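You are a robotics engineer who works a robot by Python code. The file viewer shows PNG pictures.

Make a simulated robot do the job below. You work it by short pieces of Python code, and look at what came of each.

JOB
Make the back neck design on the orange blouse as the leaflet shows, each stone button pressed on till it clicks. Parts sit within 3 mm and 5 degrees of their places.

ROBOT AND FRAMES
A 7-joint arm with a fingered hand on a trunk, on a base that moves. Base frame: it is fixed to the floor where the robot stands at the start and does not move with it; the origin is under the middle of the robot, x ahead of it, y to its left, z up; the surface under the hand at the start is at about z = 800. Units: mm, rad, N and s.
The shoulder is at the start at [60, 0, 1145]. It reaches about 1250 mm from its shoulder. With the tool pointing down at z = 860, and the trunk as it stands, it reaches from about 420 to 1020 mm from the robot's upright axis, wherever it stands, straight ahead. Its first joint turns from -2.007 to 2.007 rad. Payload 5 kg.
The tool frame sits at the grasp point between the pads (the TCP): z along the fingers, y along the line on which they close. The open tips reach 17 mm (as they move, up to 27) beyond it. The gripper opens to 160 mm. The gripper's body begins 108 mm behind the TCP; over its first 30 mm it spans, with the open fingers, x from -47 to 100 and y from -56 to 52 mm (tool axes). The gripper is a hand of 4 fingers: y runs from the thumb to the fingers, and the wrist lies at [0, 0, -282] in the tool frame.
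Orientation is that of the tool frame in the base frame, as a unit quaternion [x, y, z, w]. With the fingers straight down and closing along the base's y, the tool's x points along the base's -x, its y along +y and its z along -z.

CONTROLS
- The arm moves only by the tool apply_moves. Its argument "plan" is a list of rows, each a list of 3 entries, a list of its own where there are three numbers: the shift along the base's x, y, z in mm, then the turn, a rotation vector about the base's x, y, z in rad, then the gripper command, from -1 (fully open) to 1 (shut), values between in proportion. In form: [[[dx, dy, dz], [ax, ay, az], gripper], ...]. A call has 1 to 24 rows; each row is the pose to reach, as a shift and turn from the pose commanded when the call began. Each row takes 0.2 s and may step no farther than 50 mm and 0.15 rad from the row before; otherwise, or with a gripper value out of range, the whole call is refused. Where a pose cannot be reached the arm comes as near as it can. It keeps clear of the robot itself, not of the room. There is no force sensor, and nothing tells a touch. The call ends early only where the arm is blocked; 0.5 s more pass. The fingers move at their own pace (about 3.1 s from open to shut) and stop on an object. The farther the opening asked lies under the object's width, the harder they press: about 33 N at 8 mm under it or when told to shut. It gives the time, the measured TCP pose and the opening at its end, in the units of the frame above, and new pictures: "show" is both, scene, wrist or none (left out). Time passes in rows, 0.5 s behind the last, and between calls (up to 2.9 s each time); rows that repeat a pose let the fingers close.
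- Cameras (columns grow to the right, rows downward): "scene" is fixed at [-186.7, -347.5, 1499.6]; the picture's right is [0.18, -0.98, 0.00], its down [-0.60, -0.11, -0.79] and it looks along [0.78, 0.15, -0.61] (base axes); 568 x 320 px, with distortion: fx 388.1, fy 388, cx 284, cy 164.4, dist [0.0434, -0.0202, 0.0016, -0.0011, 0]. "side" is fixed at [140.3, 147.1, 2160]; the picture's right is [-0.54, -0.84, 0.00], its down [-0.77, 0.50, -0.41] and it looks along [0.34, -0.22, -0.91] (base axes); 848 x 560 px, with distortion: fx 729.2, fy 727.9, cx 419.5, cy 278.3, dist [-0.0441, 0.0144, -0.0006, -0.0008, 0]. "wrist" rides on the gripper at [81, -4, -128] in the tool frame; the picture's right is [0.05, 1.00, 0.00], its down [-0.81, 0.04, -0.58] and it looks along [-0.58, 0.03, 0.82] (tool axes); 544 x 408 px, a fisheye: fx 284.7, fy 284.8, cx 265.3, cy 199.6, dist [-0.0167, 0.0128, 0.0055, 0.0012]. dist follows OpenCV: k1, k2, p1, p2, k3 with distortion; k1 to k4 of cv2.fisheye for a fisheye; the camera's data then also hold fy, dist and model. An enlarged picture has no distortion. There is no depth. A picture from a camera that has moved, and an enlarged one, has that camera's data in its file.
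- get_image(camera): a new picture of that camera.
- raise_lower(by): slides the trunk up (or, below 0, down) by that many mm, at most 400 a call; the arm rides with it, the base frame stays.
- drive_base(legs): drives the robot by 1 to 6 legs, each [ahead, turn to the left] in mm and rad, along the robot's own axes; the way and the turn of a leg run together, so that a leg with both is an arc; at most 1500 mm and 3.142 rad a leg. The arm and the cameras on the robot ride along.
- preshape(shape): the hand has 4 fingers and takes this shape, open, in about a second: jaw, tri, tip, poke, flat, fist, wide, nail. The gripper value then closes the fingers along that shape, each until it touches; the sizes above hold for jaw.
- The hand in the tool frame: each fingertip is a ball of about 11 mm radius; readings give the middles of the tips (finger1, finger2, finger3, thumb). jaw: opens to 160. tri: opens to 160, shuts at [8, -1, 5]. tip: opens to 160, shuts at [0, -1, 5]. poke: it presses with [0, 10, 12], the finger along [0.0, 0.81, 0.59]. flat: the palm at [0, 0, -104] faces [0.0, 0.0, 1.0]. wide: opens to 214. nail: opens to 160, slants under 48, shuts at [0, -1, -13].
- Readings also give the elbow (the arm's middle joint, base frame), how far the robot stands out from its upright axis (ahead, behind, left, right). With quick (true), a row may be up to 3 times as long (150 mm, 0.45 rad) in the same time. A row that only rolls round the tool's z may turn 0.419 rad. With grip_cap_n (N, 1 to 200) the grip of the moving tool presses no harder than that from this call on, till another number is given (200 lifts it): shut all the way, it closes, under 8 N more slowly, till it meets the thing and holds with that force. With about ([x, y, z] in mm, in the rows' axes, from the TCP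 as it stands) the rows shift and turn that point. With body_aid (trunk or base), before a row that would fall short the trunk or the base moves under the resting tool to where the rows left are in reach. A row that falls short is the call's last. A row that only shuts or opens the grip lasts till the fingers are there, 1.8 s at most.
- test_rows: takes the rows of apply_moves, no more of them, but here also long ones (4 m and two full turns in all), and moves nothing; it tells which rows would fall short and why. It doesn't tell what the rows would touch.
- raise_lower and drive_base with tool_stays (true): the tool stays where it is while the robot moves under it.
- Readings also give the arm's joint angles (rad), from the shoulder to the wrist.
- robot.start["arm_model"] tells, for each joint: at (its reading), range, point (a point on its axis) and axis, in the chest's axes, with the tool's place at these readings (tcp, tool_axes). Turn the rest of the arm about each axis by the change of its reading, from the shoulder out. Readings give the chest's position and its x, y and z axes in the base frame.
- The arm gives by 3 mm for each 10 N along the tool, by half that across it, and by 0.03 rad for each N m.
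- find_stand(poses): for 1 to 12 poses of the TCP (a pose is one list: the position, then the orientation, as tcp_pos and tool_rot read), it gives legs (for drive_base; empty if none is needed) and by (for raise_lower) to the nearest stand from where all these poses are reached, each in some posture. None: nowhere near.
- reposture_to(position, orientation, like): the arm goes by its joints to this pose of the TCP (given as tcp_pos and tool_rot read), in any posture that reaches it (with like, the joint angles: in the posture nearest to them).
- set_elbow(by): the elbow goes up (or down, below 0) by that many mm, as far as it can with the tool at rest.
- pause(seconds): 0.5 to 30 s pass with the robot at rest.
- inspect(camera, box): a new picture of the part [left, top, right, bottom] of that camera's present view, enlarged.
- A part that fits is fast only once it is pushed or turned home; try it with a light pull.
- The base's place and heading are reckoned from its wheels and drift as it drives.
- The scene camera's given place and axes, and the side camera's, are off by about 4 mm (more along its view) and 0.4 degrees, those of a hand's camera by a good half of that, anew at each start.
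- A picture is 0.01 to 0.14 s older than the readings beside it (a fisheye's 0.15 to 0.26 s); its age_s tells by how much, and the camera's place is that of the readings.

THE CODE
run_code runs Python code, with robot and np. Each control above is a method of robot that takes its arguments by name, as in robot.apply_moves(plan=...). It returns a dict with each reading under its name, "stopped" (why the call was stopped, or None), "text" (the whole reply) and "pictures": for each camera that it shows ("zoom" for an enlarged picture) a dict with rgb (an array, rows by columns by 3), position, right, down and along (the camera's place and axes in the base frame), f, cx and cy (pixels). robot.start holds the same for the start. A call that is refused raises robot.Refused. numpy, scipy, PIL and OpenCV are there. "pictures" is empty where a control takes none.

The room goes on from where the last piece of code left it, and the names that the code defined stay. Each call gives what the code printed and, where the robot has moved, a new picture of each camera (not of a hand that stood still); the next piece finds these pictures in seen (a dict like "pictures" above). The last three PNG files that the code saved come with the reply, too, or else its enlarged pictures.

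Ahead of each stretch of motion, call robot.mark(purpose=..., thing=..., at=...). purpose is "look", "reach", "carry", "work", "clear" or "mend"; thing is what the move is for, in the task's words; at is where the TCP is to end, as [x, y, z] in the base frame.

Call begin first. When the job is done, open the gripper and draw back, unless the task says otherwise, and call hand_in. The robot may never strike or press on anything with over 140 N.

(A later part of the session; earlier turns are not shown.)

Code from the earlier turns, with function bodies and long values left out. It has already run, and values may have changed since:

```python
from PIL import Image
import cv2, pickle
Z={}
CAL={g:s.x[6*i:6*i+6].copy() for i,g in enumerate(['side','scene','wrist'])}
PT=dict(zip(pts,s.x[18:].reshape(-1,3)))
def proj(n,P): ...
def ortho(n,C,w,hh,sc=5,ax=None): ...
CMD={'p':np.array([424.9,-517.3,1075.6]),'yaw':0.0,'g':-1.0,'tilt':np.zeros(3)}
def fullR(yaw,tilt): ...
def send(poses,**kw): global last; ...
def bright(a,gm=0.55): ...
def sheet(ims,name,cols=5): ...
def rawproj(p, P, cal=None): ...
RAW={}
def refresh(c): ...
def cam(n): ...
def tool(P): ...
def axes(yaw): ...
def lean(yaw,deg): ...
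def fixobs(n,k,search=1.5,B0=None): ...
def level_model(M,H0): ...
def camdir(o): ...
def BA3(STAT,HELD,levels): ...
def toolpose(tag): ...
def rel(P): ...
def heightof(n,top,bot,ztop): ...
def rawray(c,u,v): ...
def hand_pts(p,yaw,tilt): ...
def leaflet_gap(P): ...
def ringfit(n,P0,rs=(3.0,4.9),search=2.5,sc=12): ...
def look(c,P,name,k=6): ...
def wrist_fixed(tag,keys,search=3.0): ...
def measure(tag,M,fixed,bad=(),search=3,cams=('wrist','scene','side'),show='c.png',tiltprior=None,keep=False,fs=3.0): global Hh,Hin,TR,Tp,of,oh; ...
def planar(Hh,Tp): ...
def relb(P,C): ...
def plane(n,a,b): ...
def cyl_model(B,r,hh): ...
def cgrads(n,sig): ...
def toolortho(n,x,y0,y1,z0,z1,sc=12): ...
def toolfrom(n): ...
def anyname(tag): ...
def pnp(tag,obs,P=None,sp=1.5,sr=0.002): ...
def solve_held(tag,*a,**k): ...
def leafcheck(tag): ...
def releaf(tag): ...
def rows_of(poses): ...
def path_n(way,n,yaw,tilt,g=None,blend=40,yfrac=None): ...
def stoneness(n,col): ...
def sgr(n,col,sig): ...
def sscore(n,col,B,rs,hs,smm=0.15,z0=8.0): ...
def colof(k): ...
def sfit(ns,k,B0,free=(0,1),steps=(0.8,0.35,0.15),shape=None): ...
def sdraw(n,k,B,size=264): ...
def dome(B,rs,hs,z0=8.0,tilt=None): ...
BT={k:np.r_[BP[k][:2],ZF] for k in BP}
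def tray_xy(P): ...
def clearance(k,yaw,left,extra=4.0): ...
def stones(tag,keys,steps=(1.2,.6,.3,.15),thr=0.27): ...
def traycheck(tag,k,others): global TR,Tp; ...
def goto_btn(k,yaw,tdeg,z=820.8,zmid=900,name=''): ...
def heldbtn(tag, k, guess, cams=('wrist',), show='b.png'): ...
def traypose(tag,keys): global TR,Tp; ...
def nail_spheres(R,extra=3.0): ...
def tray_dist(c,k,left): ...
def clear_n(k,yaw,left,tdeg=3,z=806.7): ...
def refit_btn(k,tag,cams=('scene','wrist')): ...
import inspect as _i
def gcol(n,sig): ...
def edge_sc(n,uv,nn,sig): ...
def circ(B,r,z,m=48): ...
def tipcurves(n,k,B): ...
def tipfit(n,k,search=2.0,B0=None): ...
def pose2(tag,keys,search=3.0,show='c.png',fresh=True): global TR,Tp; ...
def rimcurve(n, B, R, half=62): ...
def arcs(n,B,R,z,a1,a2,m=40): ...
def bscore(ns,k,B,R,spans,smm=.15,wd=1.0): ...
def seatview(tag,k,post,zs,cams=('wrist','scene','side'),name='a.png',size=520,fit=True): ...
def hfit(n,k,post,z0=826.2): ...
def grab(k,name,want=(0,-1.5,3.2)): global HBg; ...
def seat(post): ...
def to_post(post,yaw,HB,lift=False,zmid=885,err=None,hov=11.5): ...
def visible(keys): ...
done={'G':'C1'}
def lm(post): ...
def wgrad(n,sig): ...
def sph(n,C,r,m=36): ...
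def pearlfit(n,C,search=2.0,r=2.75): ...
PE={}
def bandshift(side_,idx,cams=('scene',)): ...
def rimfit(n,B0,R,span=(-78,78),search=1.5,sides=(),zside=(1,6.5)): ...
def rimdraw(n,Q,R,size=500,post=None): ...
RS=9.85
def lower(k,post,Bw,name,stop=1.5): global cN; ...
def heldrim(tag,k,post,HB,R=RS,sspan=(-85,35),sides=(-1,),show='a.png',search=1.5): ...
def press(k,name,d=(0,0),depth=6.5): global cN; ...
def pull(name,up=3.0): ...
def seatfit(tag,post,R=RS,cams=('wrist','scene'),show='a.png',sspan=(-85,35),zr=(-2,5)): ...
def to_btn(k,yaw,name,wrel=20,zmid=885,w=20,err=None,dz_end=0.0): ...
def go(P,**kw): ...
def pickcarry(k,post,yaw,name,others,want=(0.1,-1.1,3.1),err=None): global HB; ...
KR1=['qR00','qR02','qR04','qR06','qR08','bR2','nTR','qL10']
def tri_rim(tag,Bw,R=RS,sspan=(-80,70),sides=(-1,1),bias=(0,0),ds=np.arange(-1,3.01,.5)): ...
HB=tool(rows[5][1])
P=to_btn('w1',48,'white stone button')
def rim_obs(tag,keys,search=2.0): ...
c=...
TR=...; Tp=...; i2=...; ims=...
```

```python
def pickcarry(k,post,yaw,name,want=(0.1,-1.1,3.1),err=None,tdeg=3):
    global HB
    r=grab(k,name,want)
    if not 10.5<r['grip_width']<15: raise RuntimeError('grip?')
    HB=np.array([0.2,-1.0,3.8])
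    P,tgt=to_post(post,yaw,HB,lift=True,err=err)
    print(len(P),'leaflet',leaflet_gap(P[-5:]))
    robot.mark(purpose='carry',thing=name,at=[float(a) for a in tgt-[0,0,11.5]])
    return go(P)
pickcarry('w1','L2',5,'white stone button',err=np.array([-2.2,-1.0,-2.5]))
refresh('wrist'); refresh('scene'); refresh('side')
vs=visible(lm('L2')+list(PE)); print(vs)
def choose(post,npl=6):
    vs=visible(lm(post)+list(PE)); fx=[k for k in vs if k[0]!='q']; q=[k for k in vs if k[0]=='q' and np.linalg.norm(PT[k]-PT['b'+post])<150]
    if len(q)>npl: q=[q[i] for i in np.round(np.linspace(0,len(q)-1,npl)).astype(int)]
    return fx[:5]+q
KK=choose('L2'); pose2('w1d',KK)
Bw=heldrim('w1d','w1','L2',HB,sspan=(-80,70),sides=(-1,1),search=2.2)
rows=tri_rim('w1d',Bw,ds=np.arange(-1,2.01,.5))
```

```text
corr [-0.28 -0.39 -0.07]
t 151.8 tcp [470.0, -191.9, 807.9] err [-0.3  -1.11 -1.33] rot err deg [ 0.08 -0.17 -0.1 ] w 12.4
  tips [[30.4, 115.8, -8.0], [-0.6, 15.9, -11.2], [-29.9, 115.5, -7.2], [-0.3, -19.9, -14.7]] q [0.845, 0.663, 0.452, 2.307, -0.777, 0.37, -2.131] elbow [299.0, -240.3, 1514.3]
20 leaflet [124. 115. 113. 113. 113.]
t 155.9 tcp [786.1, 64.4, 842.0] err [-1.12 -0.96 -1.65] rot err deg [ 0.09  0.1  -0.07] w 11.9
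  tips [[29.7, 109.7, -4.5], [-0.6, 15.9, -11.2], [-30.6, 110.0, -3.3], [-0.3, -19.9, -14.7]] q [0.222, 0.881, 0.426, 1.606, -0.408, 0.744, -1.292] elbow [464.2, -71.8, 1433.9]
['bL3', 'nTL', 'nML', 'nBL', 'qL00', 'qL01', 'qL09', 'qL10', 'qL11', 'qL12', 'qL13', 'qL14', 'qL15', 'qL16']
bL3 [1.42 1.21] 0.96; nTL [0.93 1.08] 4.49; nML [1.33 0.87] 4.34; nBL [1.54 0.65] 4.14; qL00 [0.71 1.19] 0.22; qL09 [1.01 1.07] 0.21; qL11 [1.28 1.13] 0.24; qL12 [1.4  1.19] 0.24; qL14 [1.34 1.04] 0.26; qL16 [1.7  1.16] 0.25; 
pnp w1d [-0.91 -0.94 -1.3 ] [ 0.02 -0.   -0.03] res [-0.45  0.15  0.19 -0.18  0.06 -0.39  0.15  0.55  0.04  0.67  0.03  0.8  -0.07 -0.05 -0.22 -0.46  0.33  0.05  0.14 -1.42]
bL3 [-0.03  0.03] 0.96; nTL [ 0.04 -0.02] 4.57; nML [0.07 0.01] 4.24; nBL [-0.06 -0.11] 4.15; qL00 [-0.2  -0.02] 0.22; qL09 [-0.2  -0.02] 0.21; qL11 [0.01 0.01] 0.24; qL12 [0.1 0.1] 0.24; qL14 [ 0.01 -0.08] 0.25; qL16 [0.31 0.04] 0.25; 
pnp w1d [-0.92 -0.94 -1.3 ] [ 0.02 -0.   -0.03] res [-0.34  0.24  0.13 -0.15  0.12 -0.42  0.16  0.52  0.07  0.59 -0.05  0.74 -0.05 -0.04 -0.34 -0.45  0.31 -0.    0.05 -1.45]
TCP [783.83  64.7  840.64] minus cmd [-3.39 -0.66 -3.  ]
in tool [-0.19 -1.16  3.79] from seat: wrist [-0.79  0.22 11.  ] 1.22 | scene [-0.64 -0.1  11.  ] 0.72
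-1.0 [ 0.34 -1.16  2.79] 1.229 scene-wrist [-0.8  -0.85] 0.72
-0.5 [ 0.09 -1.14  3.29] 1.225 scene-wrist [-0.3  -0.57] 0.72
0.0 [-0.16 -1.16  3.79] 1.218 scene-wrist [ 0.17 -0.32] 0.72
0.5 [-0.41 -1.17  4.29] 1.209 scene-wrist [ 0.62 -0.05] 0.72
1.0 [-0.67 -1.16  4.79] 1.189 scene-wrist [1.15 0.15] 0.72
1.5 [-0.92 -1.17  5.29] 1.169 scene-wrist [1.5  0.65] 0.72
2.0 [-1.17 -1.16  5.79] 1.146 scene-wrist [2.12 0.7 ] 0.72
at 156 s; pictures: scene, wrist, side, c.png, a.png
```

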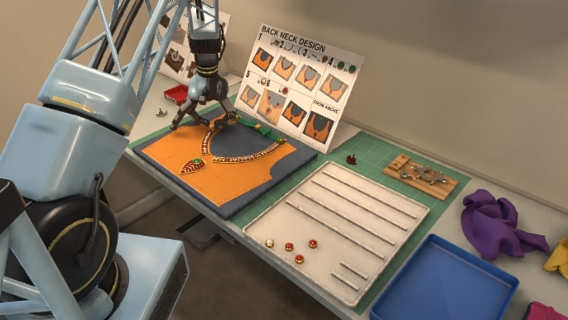

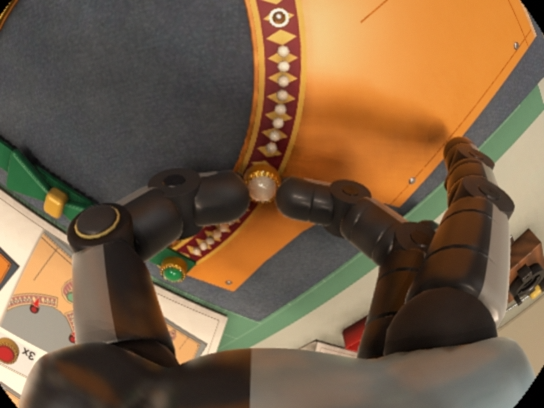

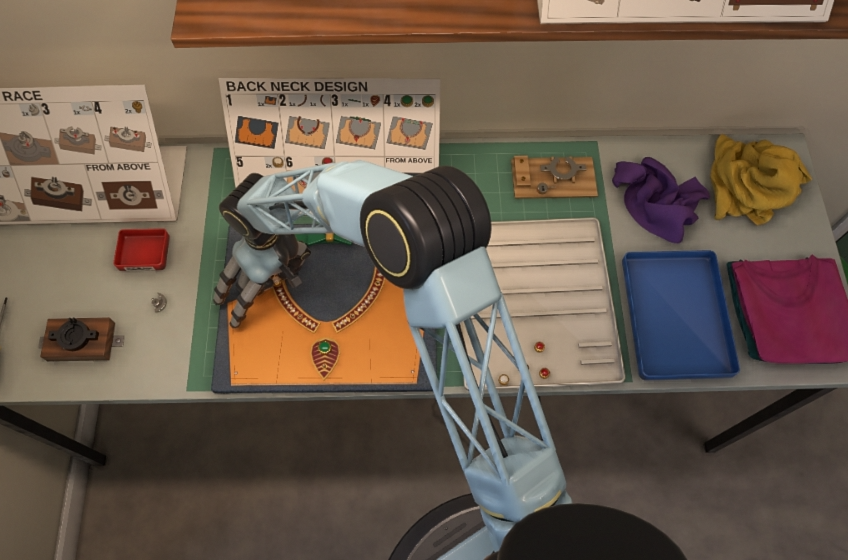

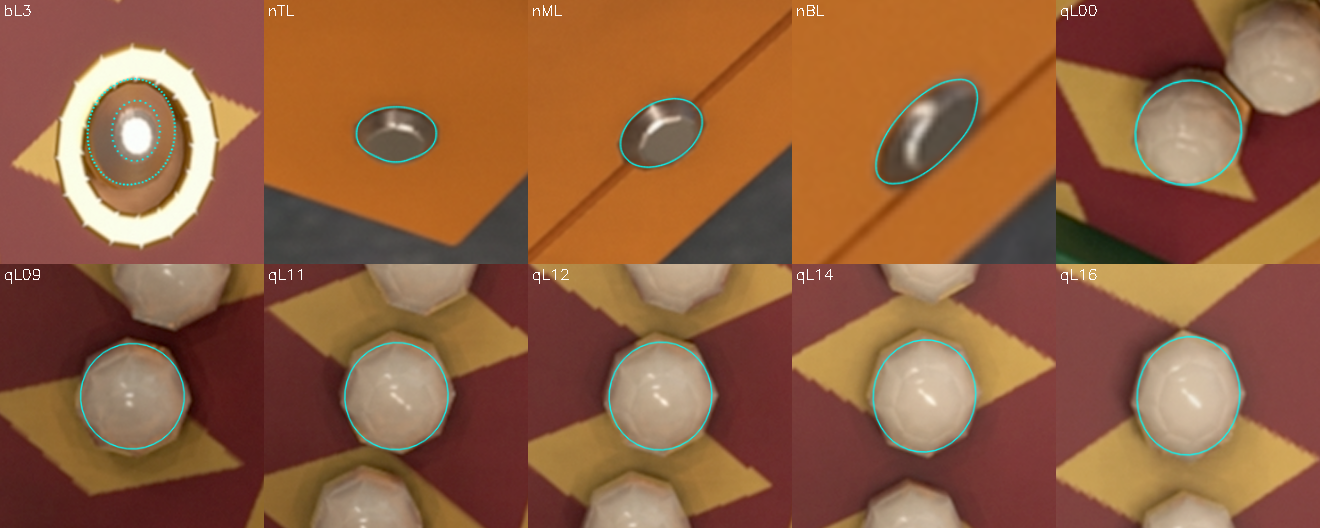

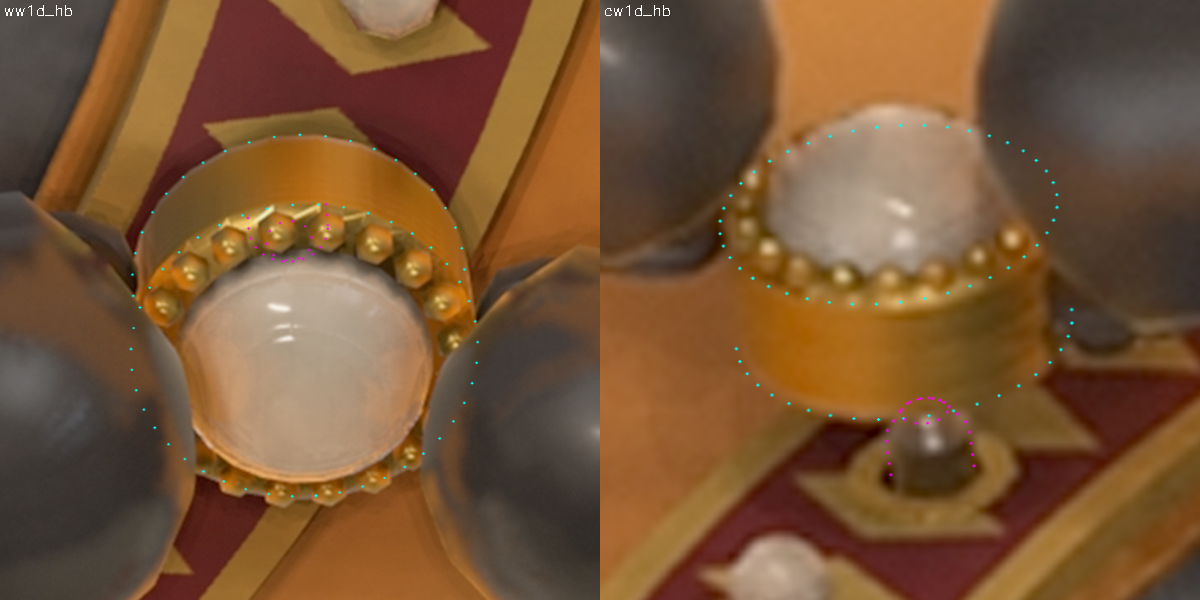

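```python
def setbtn(k,post,Bw,name,KK,sspan=(-80,70),sides=(-1,1)):
    global HB
    HB=tool(Bw); e0=Tp-CMD['p']
    lower(k,post,Bw,name)
    import io,contextlib
    with contextlib.redirect_stdout(io.StringIO()): pose2(k+'e',KK)
    Be=heldrim(k+'e',k,post,HB,sspan=sspan,sides=sides,show='b.png')
    off=(Be-PT['b'+post])[:2]; slip=np.linalg.norm(tool(Be)-HB); give=(Tp-CMD['p']-e0)[2]; print('off',off,'slip',round(slip,2),'give',round(give,2))
    if np.linalg.norm(off)>1.0 or slip>0.7 or give>1.3: print('HOLD: look first'); return
    finish(k,post,name,KK,-0.7*off,sspan)
def finish(k,post,name,KK,d,sspan=(-80,70)):
    import io,contextlib
    S=np.r_[PT['b'+post][:2],seat(post)]; R=RS
    press(k,name,d,3.0+HB[2])
    with contextlib.redirect_stdout(io.StringIO()): pose2(k+'f',KK)
    o1,i1=seatfit(k+'f',post,sspan=sspan,show=None); print('pressed: TCP-cmd',Tp-CMD['p'],'seat in tool',tool(S))
    if abs(o1[0])>1.0: sheet(i1,'a.png',2); print('HOLD: not flush'); return
    pull(name,7.0-HB[2])
    with contextlib.redirect_stdout(io.StringIO()): pose2(k+'g',KK)
    o2,i2=seatfit(k+'g',post,sspan=sspan,show=None); print('pulled: TCP-cmd',Tp-CMD['p'],'seat in tool',tool(S))
    sheet(i1+i2,'a.png',2)
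setbtn('w1','L2',Bw,'white stone button',KK)
```

```text
corr [ 0.79 -0.22  0.  ] drop 10.995276713093745
t 157.4 tcp [788.0, 64.9, 833.2] err [-0.01 -0.23 -0.95] rot err deg [ 0.09  0.1  -0.07] w 11.9
  tips [[29.7, 109.7, -4.5], [-0.6, 15.9, -11.2], [-30.6, 110.0, -3.3], [-0.3, -19.9, -14.7]] q [0.218, 0.897, 0.421, 1.6, -0.412, 0.735, -1.29] elbow [466.8, -73.1, 1425.4]
in tool [-0.09 -1.1   3.79] from seat: wrist [0.67 0.01 2.38] 1.36 | scene [ 0.67 -0.29  2.38] 0.93
off [0.67 0.01] slip 0.11 give 0.88
t 158.7 tcp [787.2, 64.1, 830.8] err [-0.35 -1.02  4.94] rot err deg [-0.01 -0.24 -0.08] w 14.2
  tips [[29.7, 109.7, -4.5], [0.0, 15.5, -12.4], [-30.6, 110.0, -3.3], [0.4, -20.4, -15.1]] q [0.216, 0.901, 0.419, 1.602, -0.415, 0.724, -1.288] elbow [468.3, -69.0, 1425.0]
wrist base above seat 0.35 score 0.95 | scene base above seat 0.3 score 0.94 | 
pressed: TCP-cmd [-2.75 -0.77  2.67] seat in tool [-0.01 -0.96  2.68]
t 160.2 tcp [788.7, 63.5, 834.2] err [ 1.15 -1.62 -1.66] rot err deg [ 0.1  -0.13  0.04] w 10.1
  tips [[29.7, 109.7, -4.5], [-0.1, 13.5, -13.3], [-30.6, 110.0, -3.3], [-0.2, -18.0, -16.0]] q [0.22, 0.894, 0.422, 1.602, -0.412, 0.735, -1.292] elbow [469.6, -74.1, 1425.7]
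wrist base above seat 0.4 score 0.9 | scene base above seat 0.0 score 1.0 | 
pulled: TCP-cmd [-2.28 -1.15 -2.11] seat in tool [ 0.42 -0.82  7.92]
at 160 s; pictures: scene, wrist, side, b.png, c.png, a.png
```

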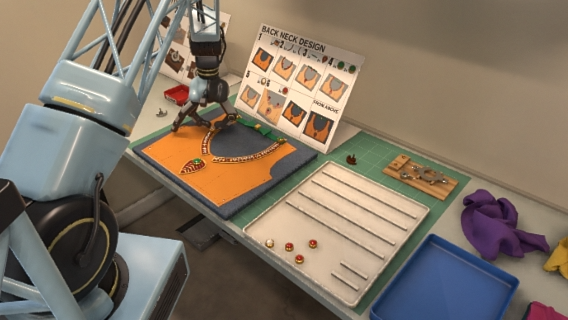

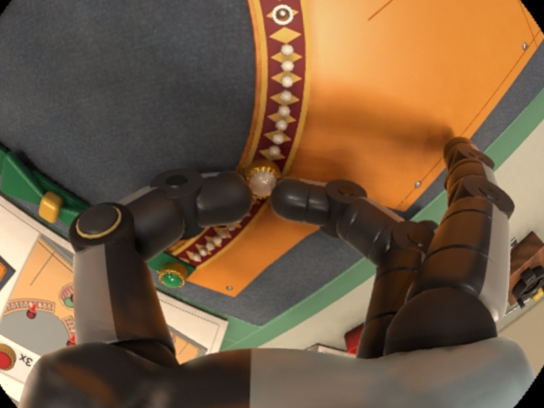

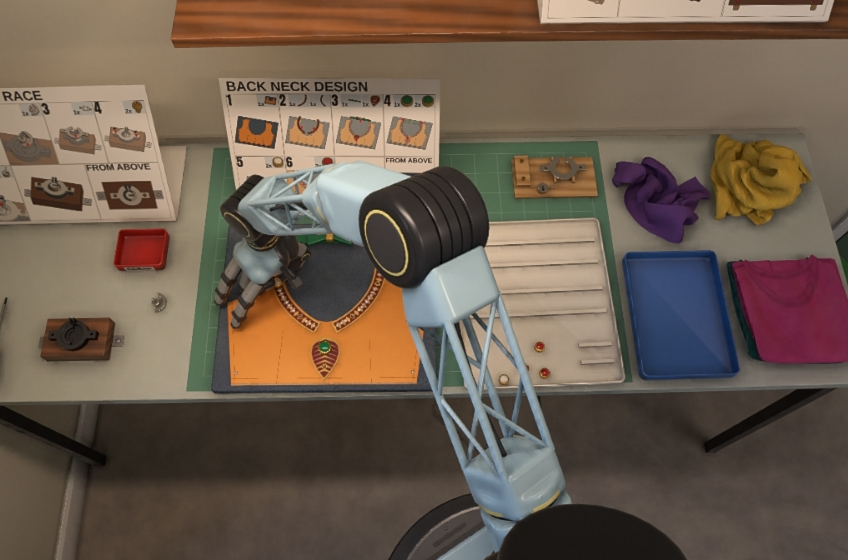

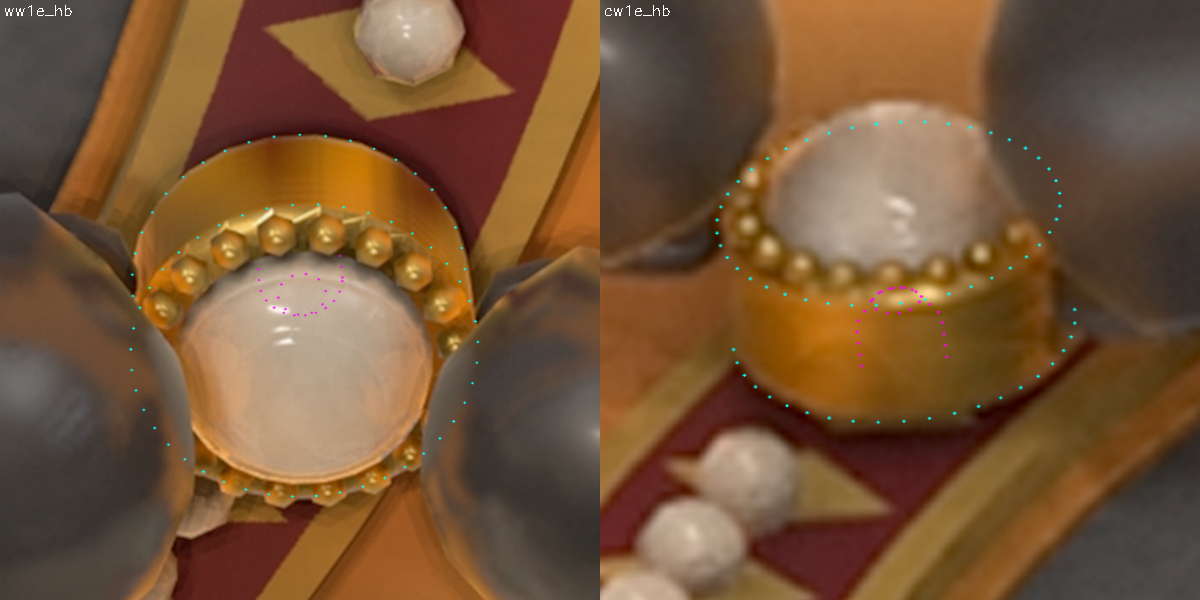

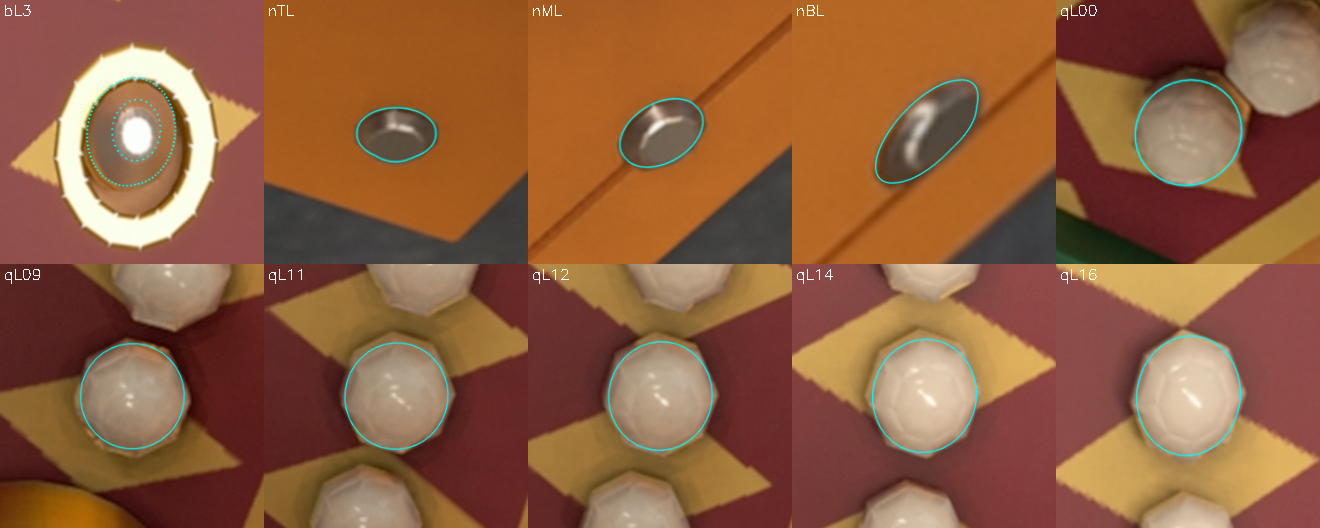

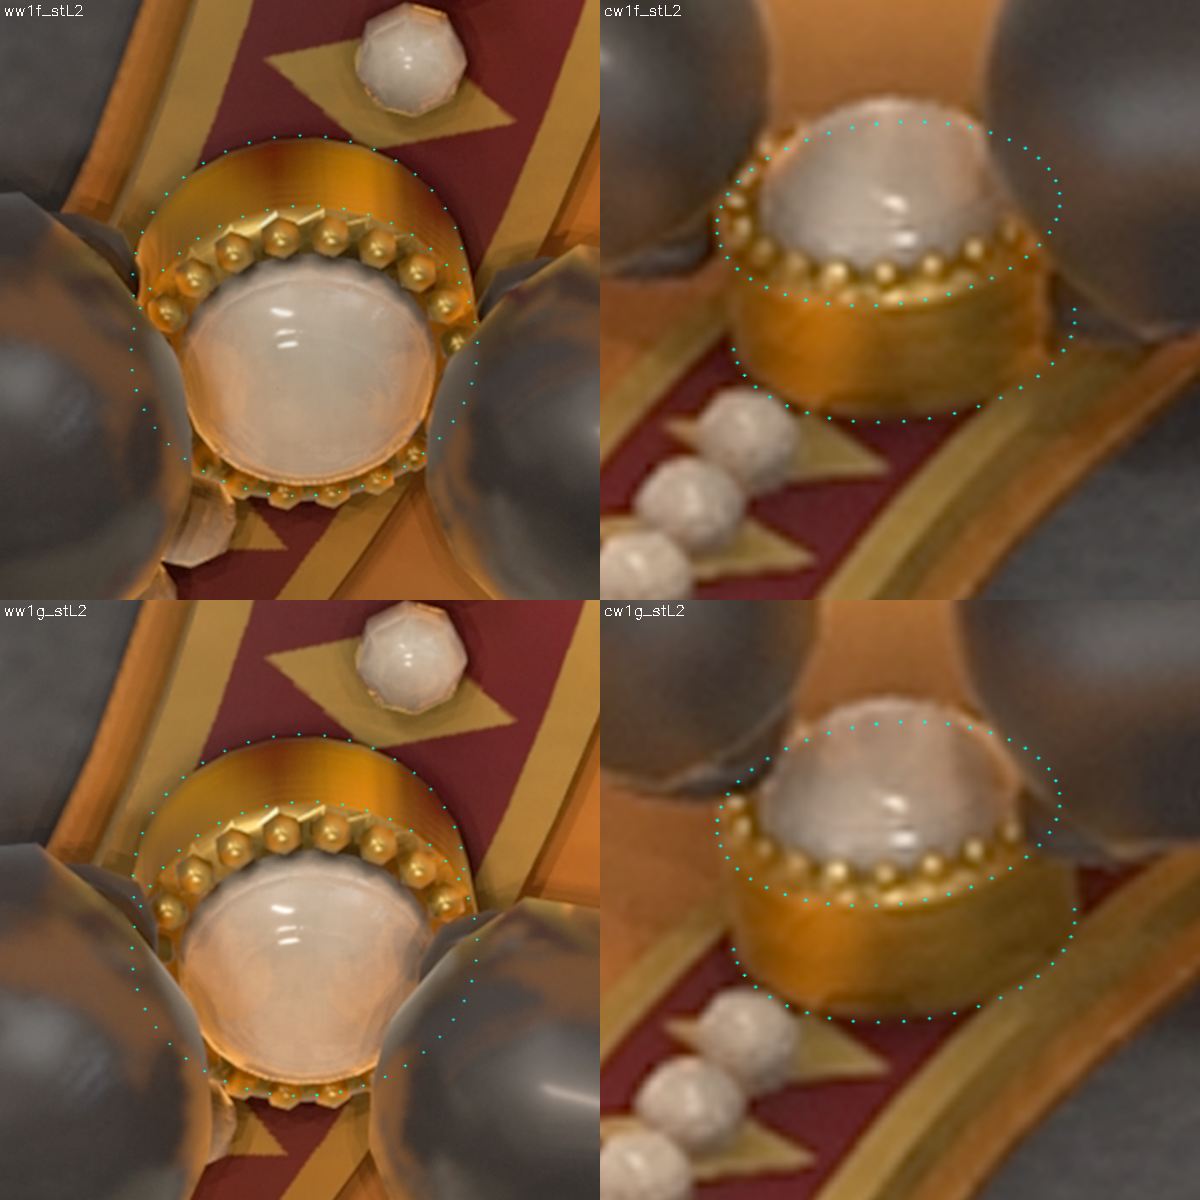

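```python
done['w1']='L2'
for k in ['w2','r1','r2','r3']: BT[k]=BT[k]+[-0.3,-0.25,0]; PT['k'+k]=BT[k]+[0,0,9]
def clear_full(k,yaw,left,tdeg,z,dx=0,dy=1.1,extra=3.0):
    pin,sp=nail_spheres(10,extra); pin=pin.copy(); pin[:,1]-=0.9
    fw,ty=axes(yaw); Rr=fullR(yaw,lean(yaw,tdeg)); o=np.r_[BT[k][:2],z]+dy*ty+dx*fw
    D=np.array([np.array(tray_dist(o+Rr.apply(s[:3]),k,left))-s[3] for s in pin]); S=np.array([np.array(tray_dist(o+Rr.apply(s[:3]),k,left))-s[3] for s in sp])
    return 'btn %.1f(%d) tray %.1f(%d) spare %.1f(%d)'%(D[:,0].min(),D[:,0].argmin(),D[:,1].min(),D[:,1].argmin(),S[:,1].min(),S[:,1].argmin())
print(tray_xy(BT['w2']))
for td in (4,5):
  for y in (-36,-33,-30,-27):
    print(td,y,[clear_full('w2',y,['w2','r1','r2','r3'],td,807.4,dx) for dx in (0,0.8)])
for c in ['side','scene']: refresh(c)
n='sw2'; look('side',BT['w2']+[20,40,8],n,5); ims=[bright(ortho(n,np.r_[BT['w2'][:2]+[20,30],812.6],230,150,4)[0],.8)]
n='cw2'; look('scene',BT['w2']+[20,40,8],n,5); ims.append(cv2.resize(bright(Z[n]['rgb'],.8),None,fx=1.6,fy=1.6))
sheet(ims,'a.png',1)
```

```text
[-25.05 187.57]
4 -36 ['btn 3.0(7) tray -0.2(8) spare -0.3(0)', 'btn 2.5(7) tray 0.2(8) spare -0.2(0)']
4 -33 ['btn 1.5(7) tray 1.0(8) spare 0.6(0)', 'btn 1.1(7) tray 1.5(8) spare 0.6(0)']
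4 -30 ['btn 0.1(7) tray 2.5(8) spare 0.1(4)', 'btn -0.5(7) tray 3.1(8) spare 0.1(4)']
4 -27 ['btn -1.6(7) tray 4.2(8) spare -0.6(4)', 'btn -2.1(7) tray 4.8(8) spare -0.6(4)']
5 -36 ['btn 2.4(7) tray -0.9(8) spare 1.7(0)', 'btn 1.9(7) tray -0.5(8) spare 1.8(0)']
5 -33 ['btn 0.9(7) tray 0.4(8) spare 2.5(0)', 'btn 0.5(7) tray 0.9(8) spare 2.5(0)']
5 -30 ['btn -0.4(7) tray 2.0(8) spare 2.1(4)', 'btn -1.0(7) tray 2.5(8) spare 2.0(4)']
5 -27 ['btn -2.1(7) tray 3.7(8) spare 1.4(4)', 'btn -2.7(7) tray 4.3(8) spare 1.4(4)']
at 160 s; pictures: a.png
```

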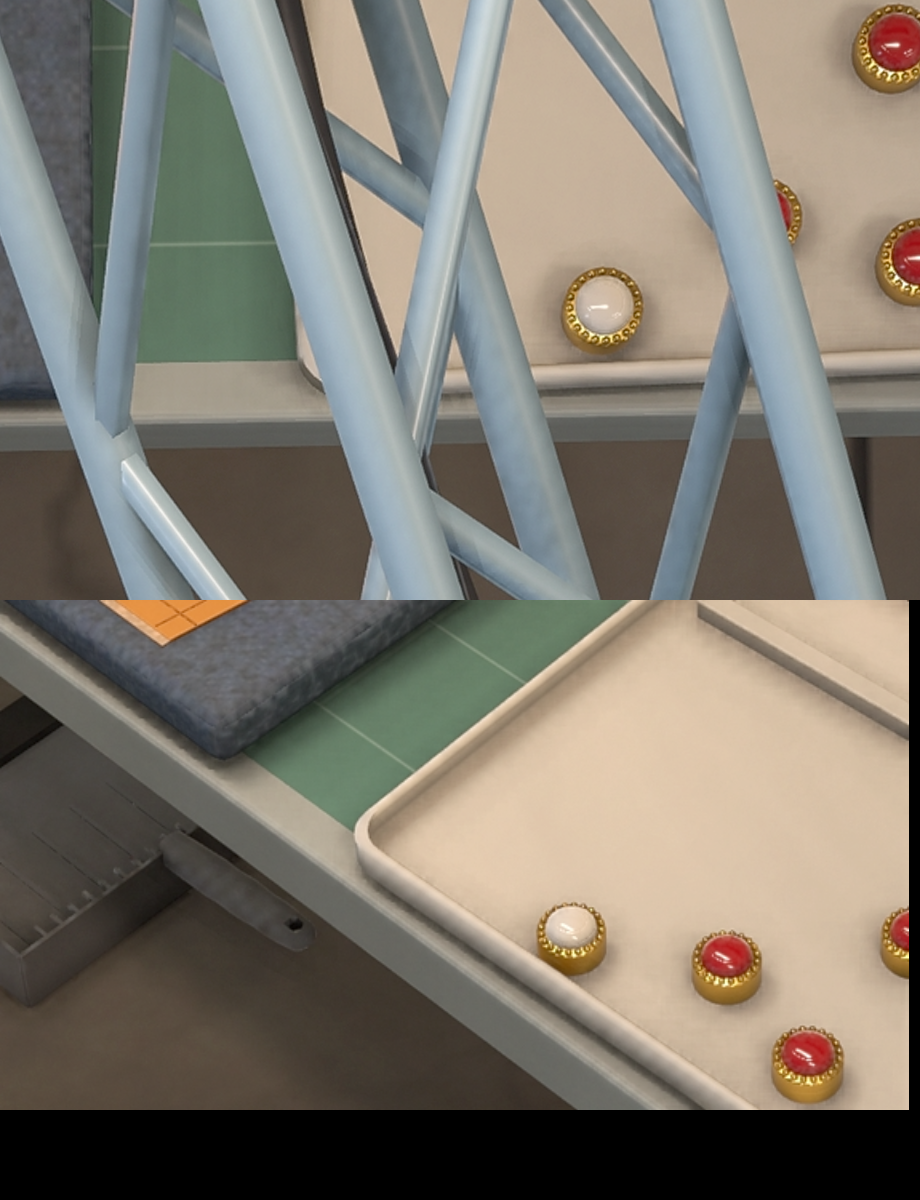

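```python
TD=4.3
exec(_i.getsource(to_btn).replace('lean(yaw,3)','lean(yaw,TD)')); exec(_i.getsource(to_post).replace('lean(yaw,3)','lean(yaw,TD)'))
ERT=np.array([-0.6,-2.0,-2.5]); ZP=807.4
P=to_btn('w2',-33,'white stone button',w=19,dz_end=3.0); print(len(P))
go(P,grip_cap_n=10)
def traycheck2(tag,k,others,pins=('nBR','nMR')):
    global Tp,TR
    for c in ['side','scene','wrist']: refresh(c)
    CAL.pop('w'+tag,None); pv=visible(list(pins))
    for ps in range(2):
        ob,ims=rim_obs(tag,[k]+others,2.5 if ps==0 else 1); o2,i2=wrist_fixed(tag,pv,search=4 if ps==0 else 2) if pv else ([],[])
        Tp,TR=pnp(tag,ob+o2)
    print('TCP',Tp,'minus cmd',Tp-CMD['p'],'button in tool',tool(BT[k])); sheet(ims+i2,'c.png',5)
    p=look('scene',BT[k]+[0,0,8],'c%s_m'%tag,4.5); Image.fromarray(bright(cv2.resize(p['rgb'],None,fx=2,fy=2,interpolation=cv2.INTER_CUBIC),.75)).save('a.png')
traycheck2('w2a','w2',['r1','r2','r3'])
```

```text
22
t 165.4 tcp [384.2, -203.7, 811.8] err [ 0.61 -0.6  -1.1 ] rot err deg [ 0.21 -0.1  -0.02] w 20.0
  tips [[30.4, 124.9, -14.8], [0.1, 20.7, -12.1], [-30.0, 126.0, -14.9], [-0.2, -22.9, -14.3]] q [0.808, 0.56, 0.206, 2.501, -0.328, 0.098, -1.302] elbow [275.8, -211.7, 1545.1]
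w2 [-0.25  0.03] 0.89; r1 [ 0.45 -1.1 ] 0.65; r2 [ 2.32 -1.22] 0.24; r3 [-0.07 -1.  ] 0.5; 
pnp w2a [-0.13 -0.32  1.47] [0.01 0.01 0.06] res [ 0.9   2.12  0.29  0.38 -3.8  -8.17  0.7   0.1 ]
w2 [-0.48  0.  ] 0.89; r1 [-0.1  -0.05] 0.65; r2 [-0.45  0.4 ] 0.22; r3 [-0.1 -0.2] 0.51; 
pnp w2a [ 0.   -0.05  1.48] [0.02 0.01 0.11] res [ 0.45  0.47 -0.02 -0.69 -0.87  1.31  0.38 -1.01]
TCP [ 382.88 -204.74  809.86] minus cmd [-0.71 -1.64 -3.04] button in tool [-0.28 -1.95  6.32]
at 165 s; pictures: scene, wrist, side, c.png, a.png
```

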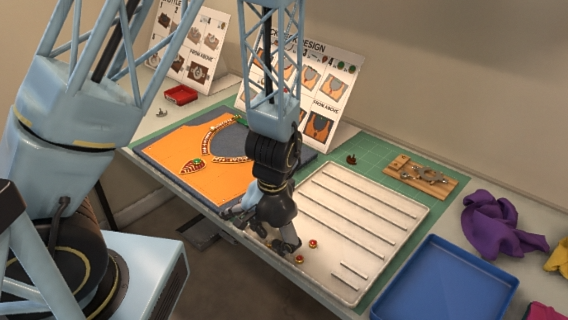

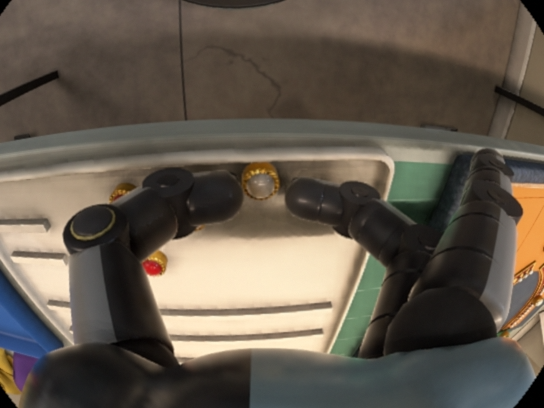

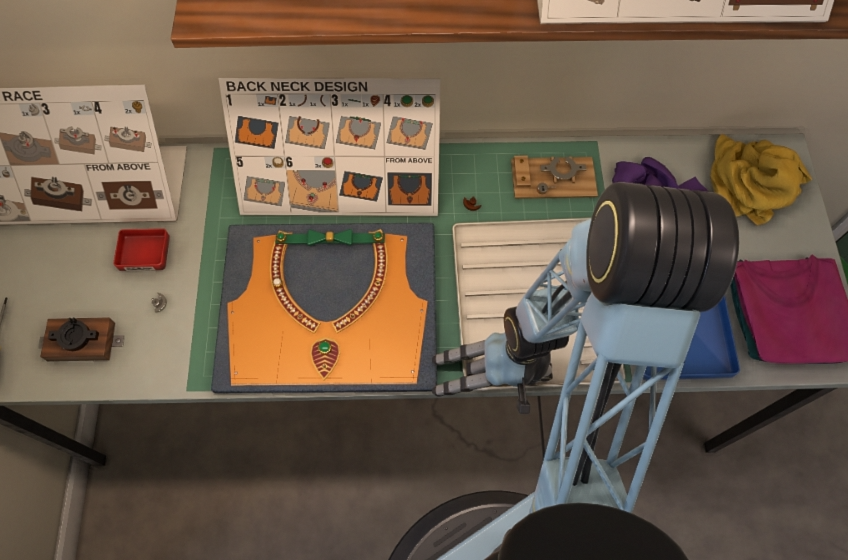

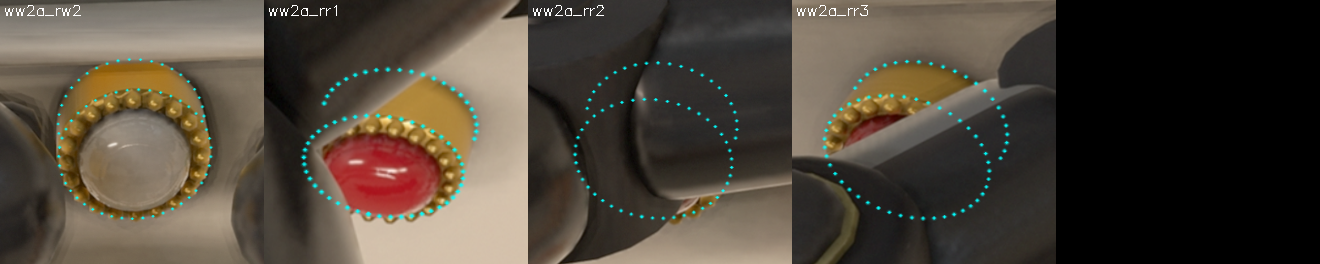

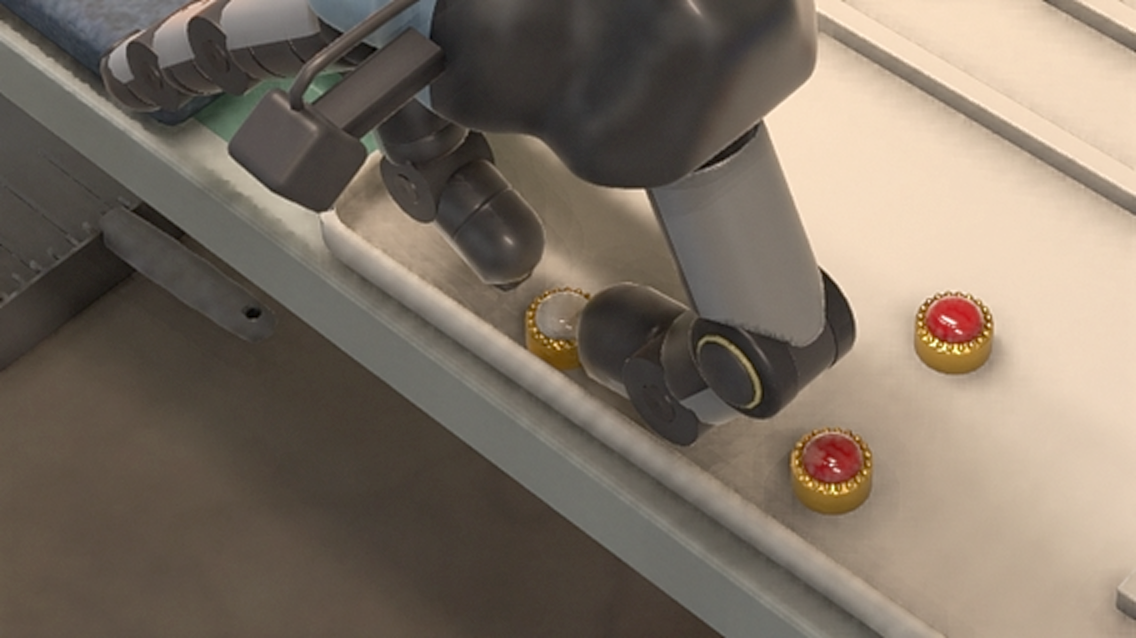

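```python
pickcarry('w2','R2',-35,'white stone button',want=(0.0,-1.3,3.8),err=np.array([-1.6,-1.4,-2.4]))
refresh('wrist'); refresh('scene'); refresh('side')
KK=choose('R2'); pose2('w2d',KK)
Bw=heldrim('w2d','w2','R2',HB,sspan=(-85,10),sides=(-1,),search=2.2)
rows=tri_rim('w2d',Bw,ds=np.arange(-1,2.01,.5),sspan=(-85,10),sides=(-1,))
```

```text
corr [-0.01 -0.54 -2.57]
t 166.9 tcp [383.7, -202.3, 808.9] err [ 0.12  1.34 -1.43] rot err deg [ 0.18 -0.21 -0.03] w 12.6
  tips [[29.9, 113.2, -5.3], [-0.3, 16.6, -11.8], [-29.9, 117.6, -7.5], [0.3, -20.4, -14.2]] q [0.812, 0.567, 0.206, 2.501, -0.33, 0.091, -1.304] elbow [276.9, -212.1, 1543.8]
18 leaflet [130. 119. 117. 117. 117.]
t 170.6 tcp [680.4, -105.2, 842.3] err [ 0.03 -0.99 -1.26] rot err deg [ 0.01 -0.08 -0.31] w 12.4
  tips [[29.8, 110.1, -4.1], [-0.3, 16.6, -11.8], [-30.1, 111.5, -4.7], [0.6, -19.5, -14.3]] q [0.412, 0.714, 0.271, 1.925, -0.222, 0.501, -0.97] elbow [392.3, -133.7, 1496.9]
bL3 [0.91 0.61] 0.93; bR3 [0.67 0.52] 1.07; nTR [0.6  0.25] 4.3; nMR [0.5  0.39] 4.34; qR00 [0.5 0.5] 0.19; qR03 [0.41 0.44] 0.16; qR09 [0.35 0.23] 0.22; qR12 [0.47 0.35] 0.26; qR16 [0.62 0.11] 0.26; qR19 [ 0.53 -0.01] 0.24; 
pnp w2d [-0.49 -0.28 -0.14] [-0.01 -0.03 -0.07] res [-0.42 -0.47 -1.    0.35 -0.14 -0.46  0.22  0.03 -0.61  0.56 -0.15  0.67  0.87  0.54  0.28  0.46  1.02 -0.63  2.02 -0.67]
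bL3 [0.06 0.06] 0.94; bR3 [0.03 0.09] 1.08; nTR [ 0.1  -0.05] 4.15; nMR [-0.02 -0.02] 4.49; qR00 [-0.05  0.25] 0.19; qR03 [-0.14  0.16] 0.16; qR09 [-0.26 -0.11] 0.22; qR12 [-0.14 -0.02] 0.26; qR16 [-0.02 -0.26] 0.26; qR19 [-0.14 -0.47] 0.24; 
pnp w2d [-0.46 -0.28 -0.13] [-0.01 -0.04 -0.06] res [-0.44 -0.36 -0.92  0.19 -0.08 -0.44  0.2   0.11 -0.7   0.54 -0.21  0.62  0.89  0.58  0.3   0.42  0.94 -0.56  1.97 -0.71]
TCP [ 678.56 -104.92  841.47] minus cmd [-1.81 -0.71 -2.09]
in tool [-0.39 -0.89  3.81] from seat: wrist [ 0.34  0.45 11.81] 1.31 | scene [-0.18 -0.13 11.81] 1.27
-1.0 [ 0.16 -0.9   2.8 ] 1.309 scene-wrist [-1.33 -1.17] 1.27
-0.5 [-0.09 -0.9   3.31] 1.309 scene-wrist [-0.9 -0.9] 1.27
0.0 [-0.35 -0.92  3.81] 1.307 scene-wrist [-0.5  -0.58] 1.27
0.5 [-0.6  -0.92  4.31] 1.296 scene-wrist [-0.05 -0.27] 1.27
1.0 [-0.87 -0.9   4.81] 1.282 scene-wrist [0.38 0.05] 1.27
1.5 [-1.12 -0.9   5.31] 1.262 scene-wrist [0.8  0.33] 1.27
2.0 [-1.38 -0.92  5.81] 1.237 scene-wrist [1.2  0.62] 1.27
at 171 s; pictures: scene, wrist, side, c.png, a.png
```

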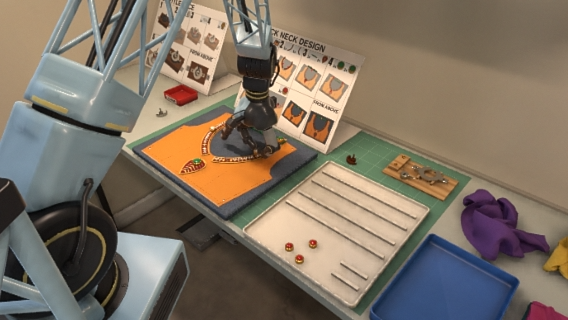

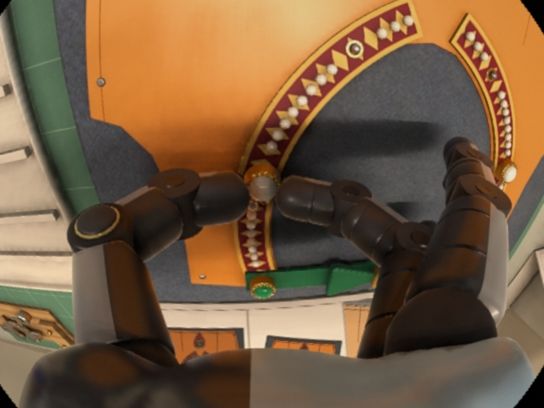

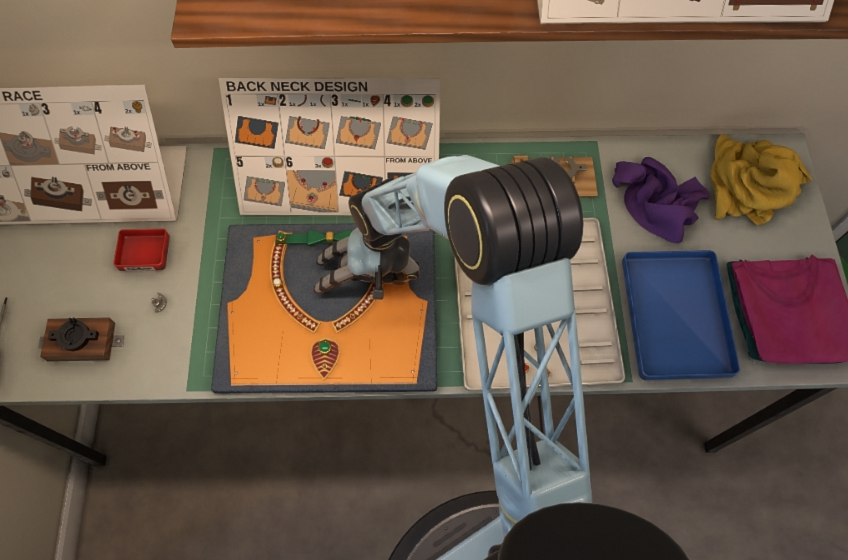

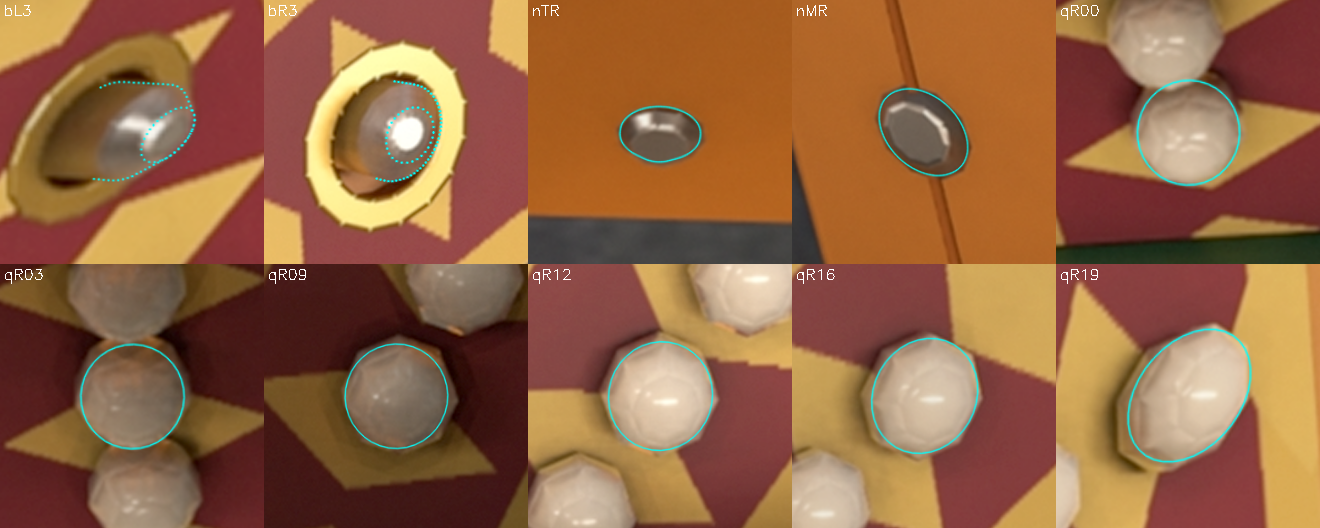

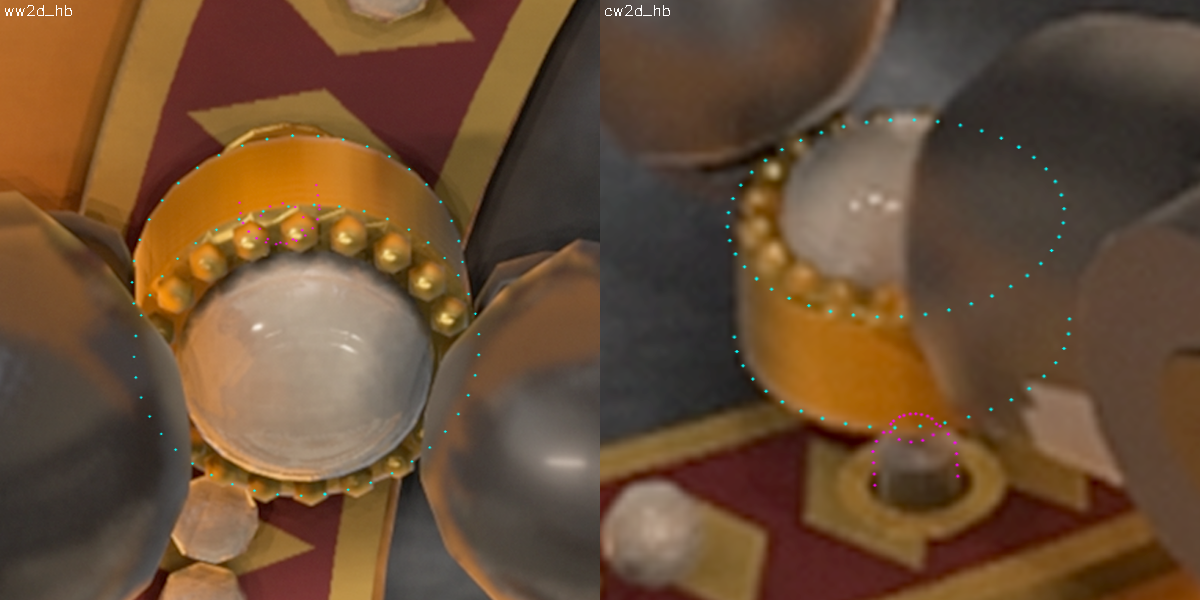

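```python
setbtn('w2','R2',rows[3][1],'white stone button',KK,sspan=(-85,10),sides=(-1,))
```

```text
corr [-0.52 -0.34  0.  ] drop 11.305453629380054
t 172.1 tcp [678.4, -105.2, 832.8] err [-1.45 -0.65 -0.96] rot err deg [ 0.01 -0.08 -0.31] w 12.4
  tips [[29.8, 110.1, -4.1], [-0.3, 16.6, -11.8], [-30.1, 111.5, -4.7], [0.6, -19.5, -14.3]] q [0.408, 0.728, 0.265, 1.925, -0.227, 0.485, -0.969] elbow [398.4, -133.1, 1488.8]
in tool [-0.63 -0.87  4.31] from seat: wrist [-0.48 -0.11  1.73] 1.47 | scene [-0.6  -0.31  1.73] 1.22
off [-0.48 -0.11] slip 0.06 give 0.23
t 173.4 tcp [681.1, -105.6, 829.6] err [ 0.92 -1.13  4.65] rot err deg [-0.03 -0.19 -0.21] w 15.2
  tips [[29.8, 110.1, -4.1], [0.8, 17.1, -12.7], [-30.2, 110.2, -3.5], [-0.4, -19.3, -15.6]] q [0.405, 0.735, 0.26, 1.925, -0.229, 0.476, -0.967] elbow [402.8, -132.3, 1485.1]
wrist base above seat 0.35 score 1.18 | scene base above seat 0.45 score 1.09 | 
pressed: TCP-cmd [-2.39 -0.98  4.01] seat in tool [-0.69 -0.53  3.13]
t 174.5 tcp [680.2, -105.3, 833.5] err [ 0.02 -0.83 -1.45] rot err deg [ 0.11 -0.11 -0.17] w 11.3
  tips [[29.8, 110.1, -4.1], [1.0, 16.1, -11.8], [-30.2, 110.2, -3.5], [0.1, -19.1, -13.4]] q [0.407, 0.73, 0.265, 1.925, -0.227, 0.485, -0.967] elbow [398.0, -133.3, 1489.6]
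wrist base above seat 0.45 score 1.13 | scene base above seat 0.45 score 1.1 | 
pulled: TCP-cmd [-2.1  -0.39 -2.91] seat in tool [-0.79 -1.45  6.14]
at 175 s; pictures: scene, wrist, side, b.png, c.png, a.png
```

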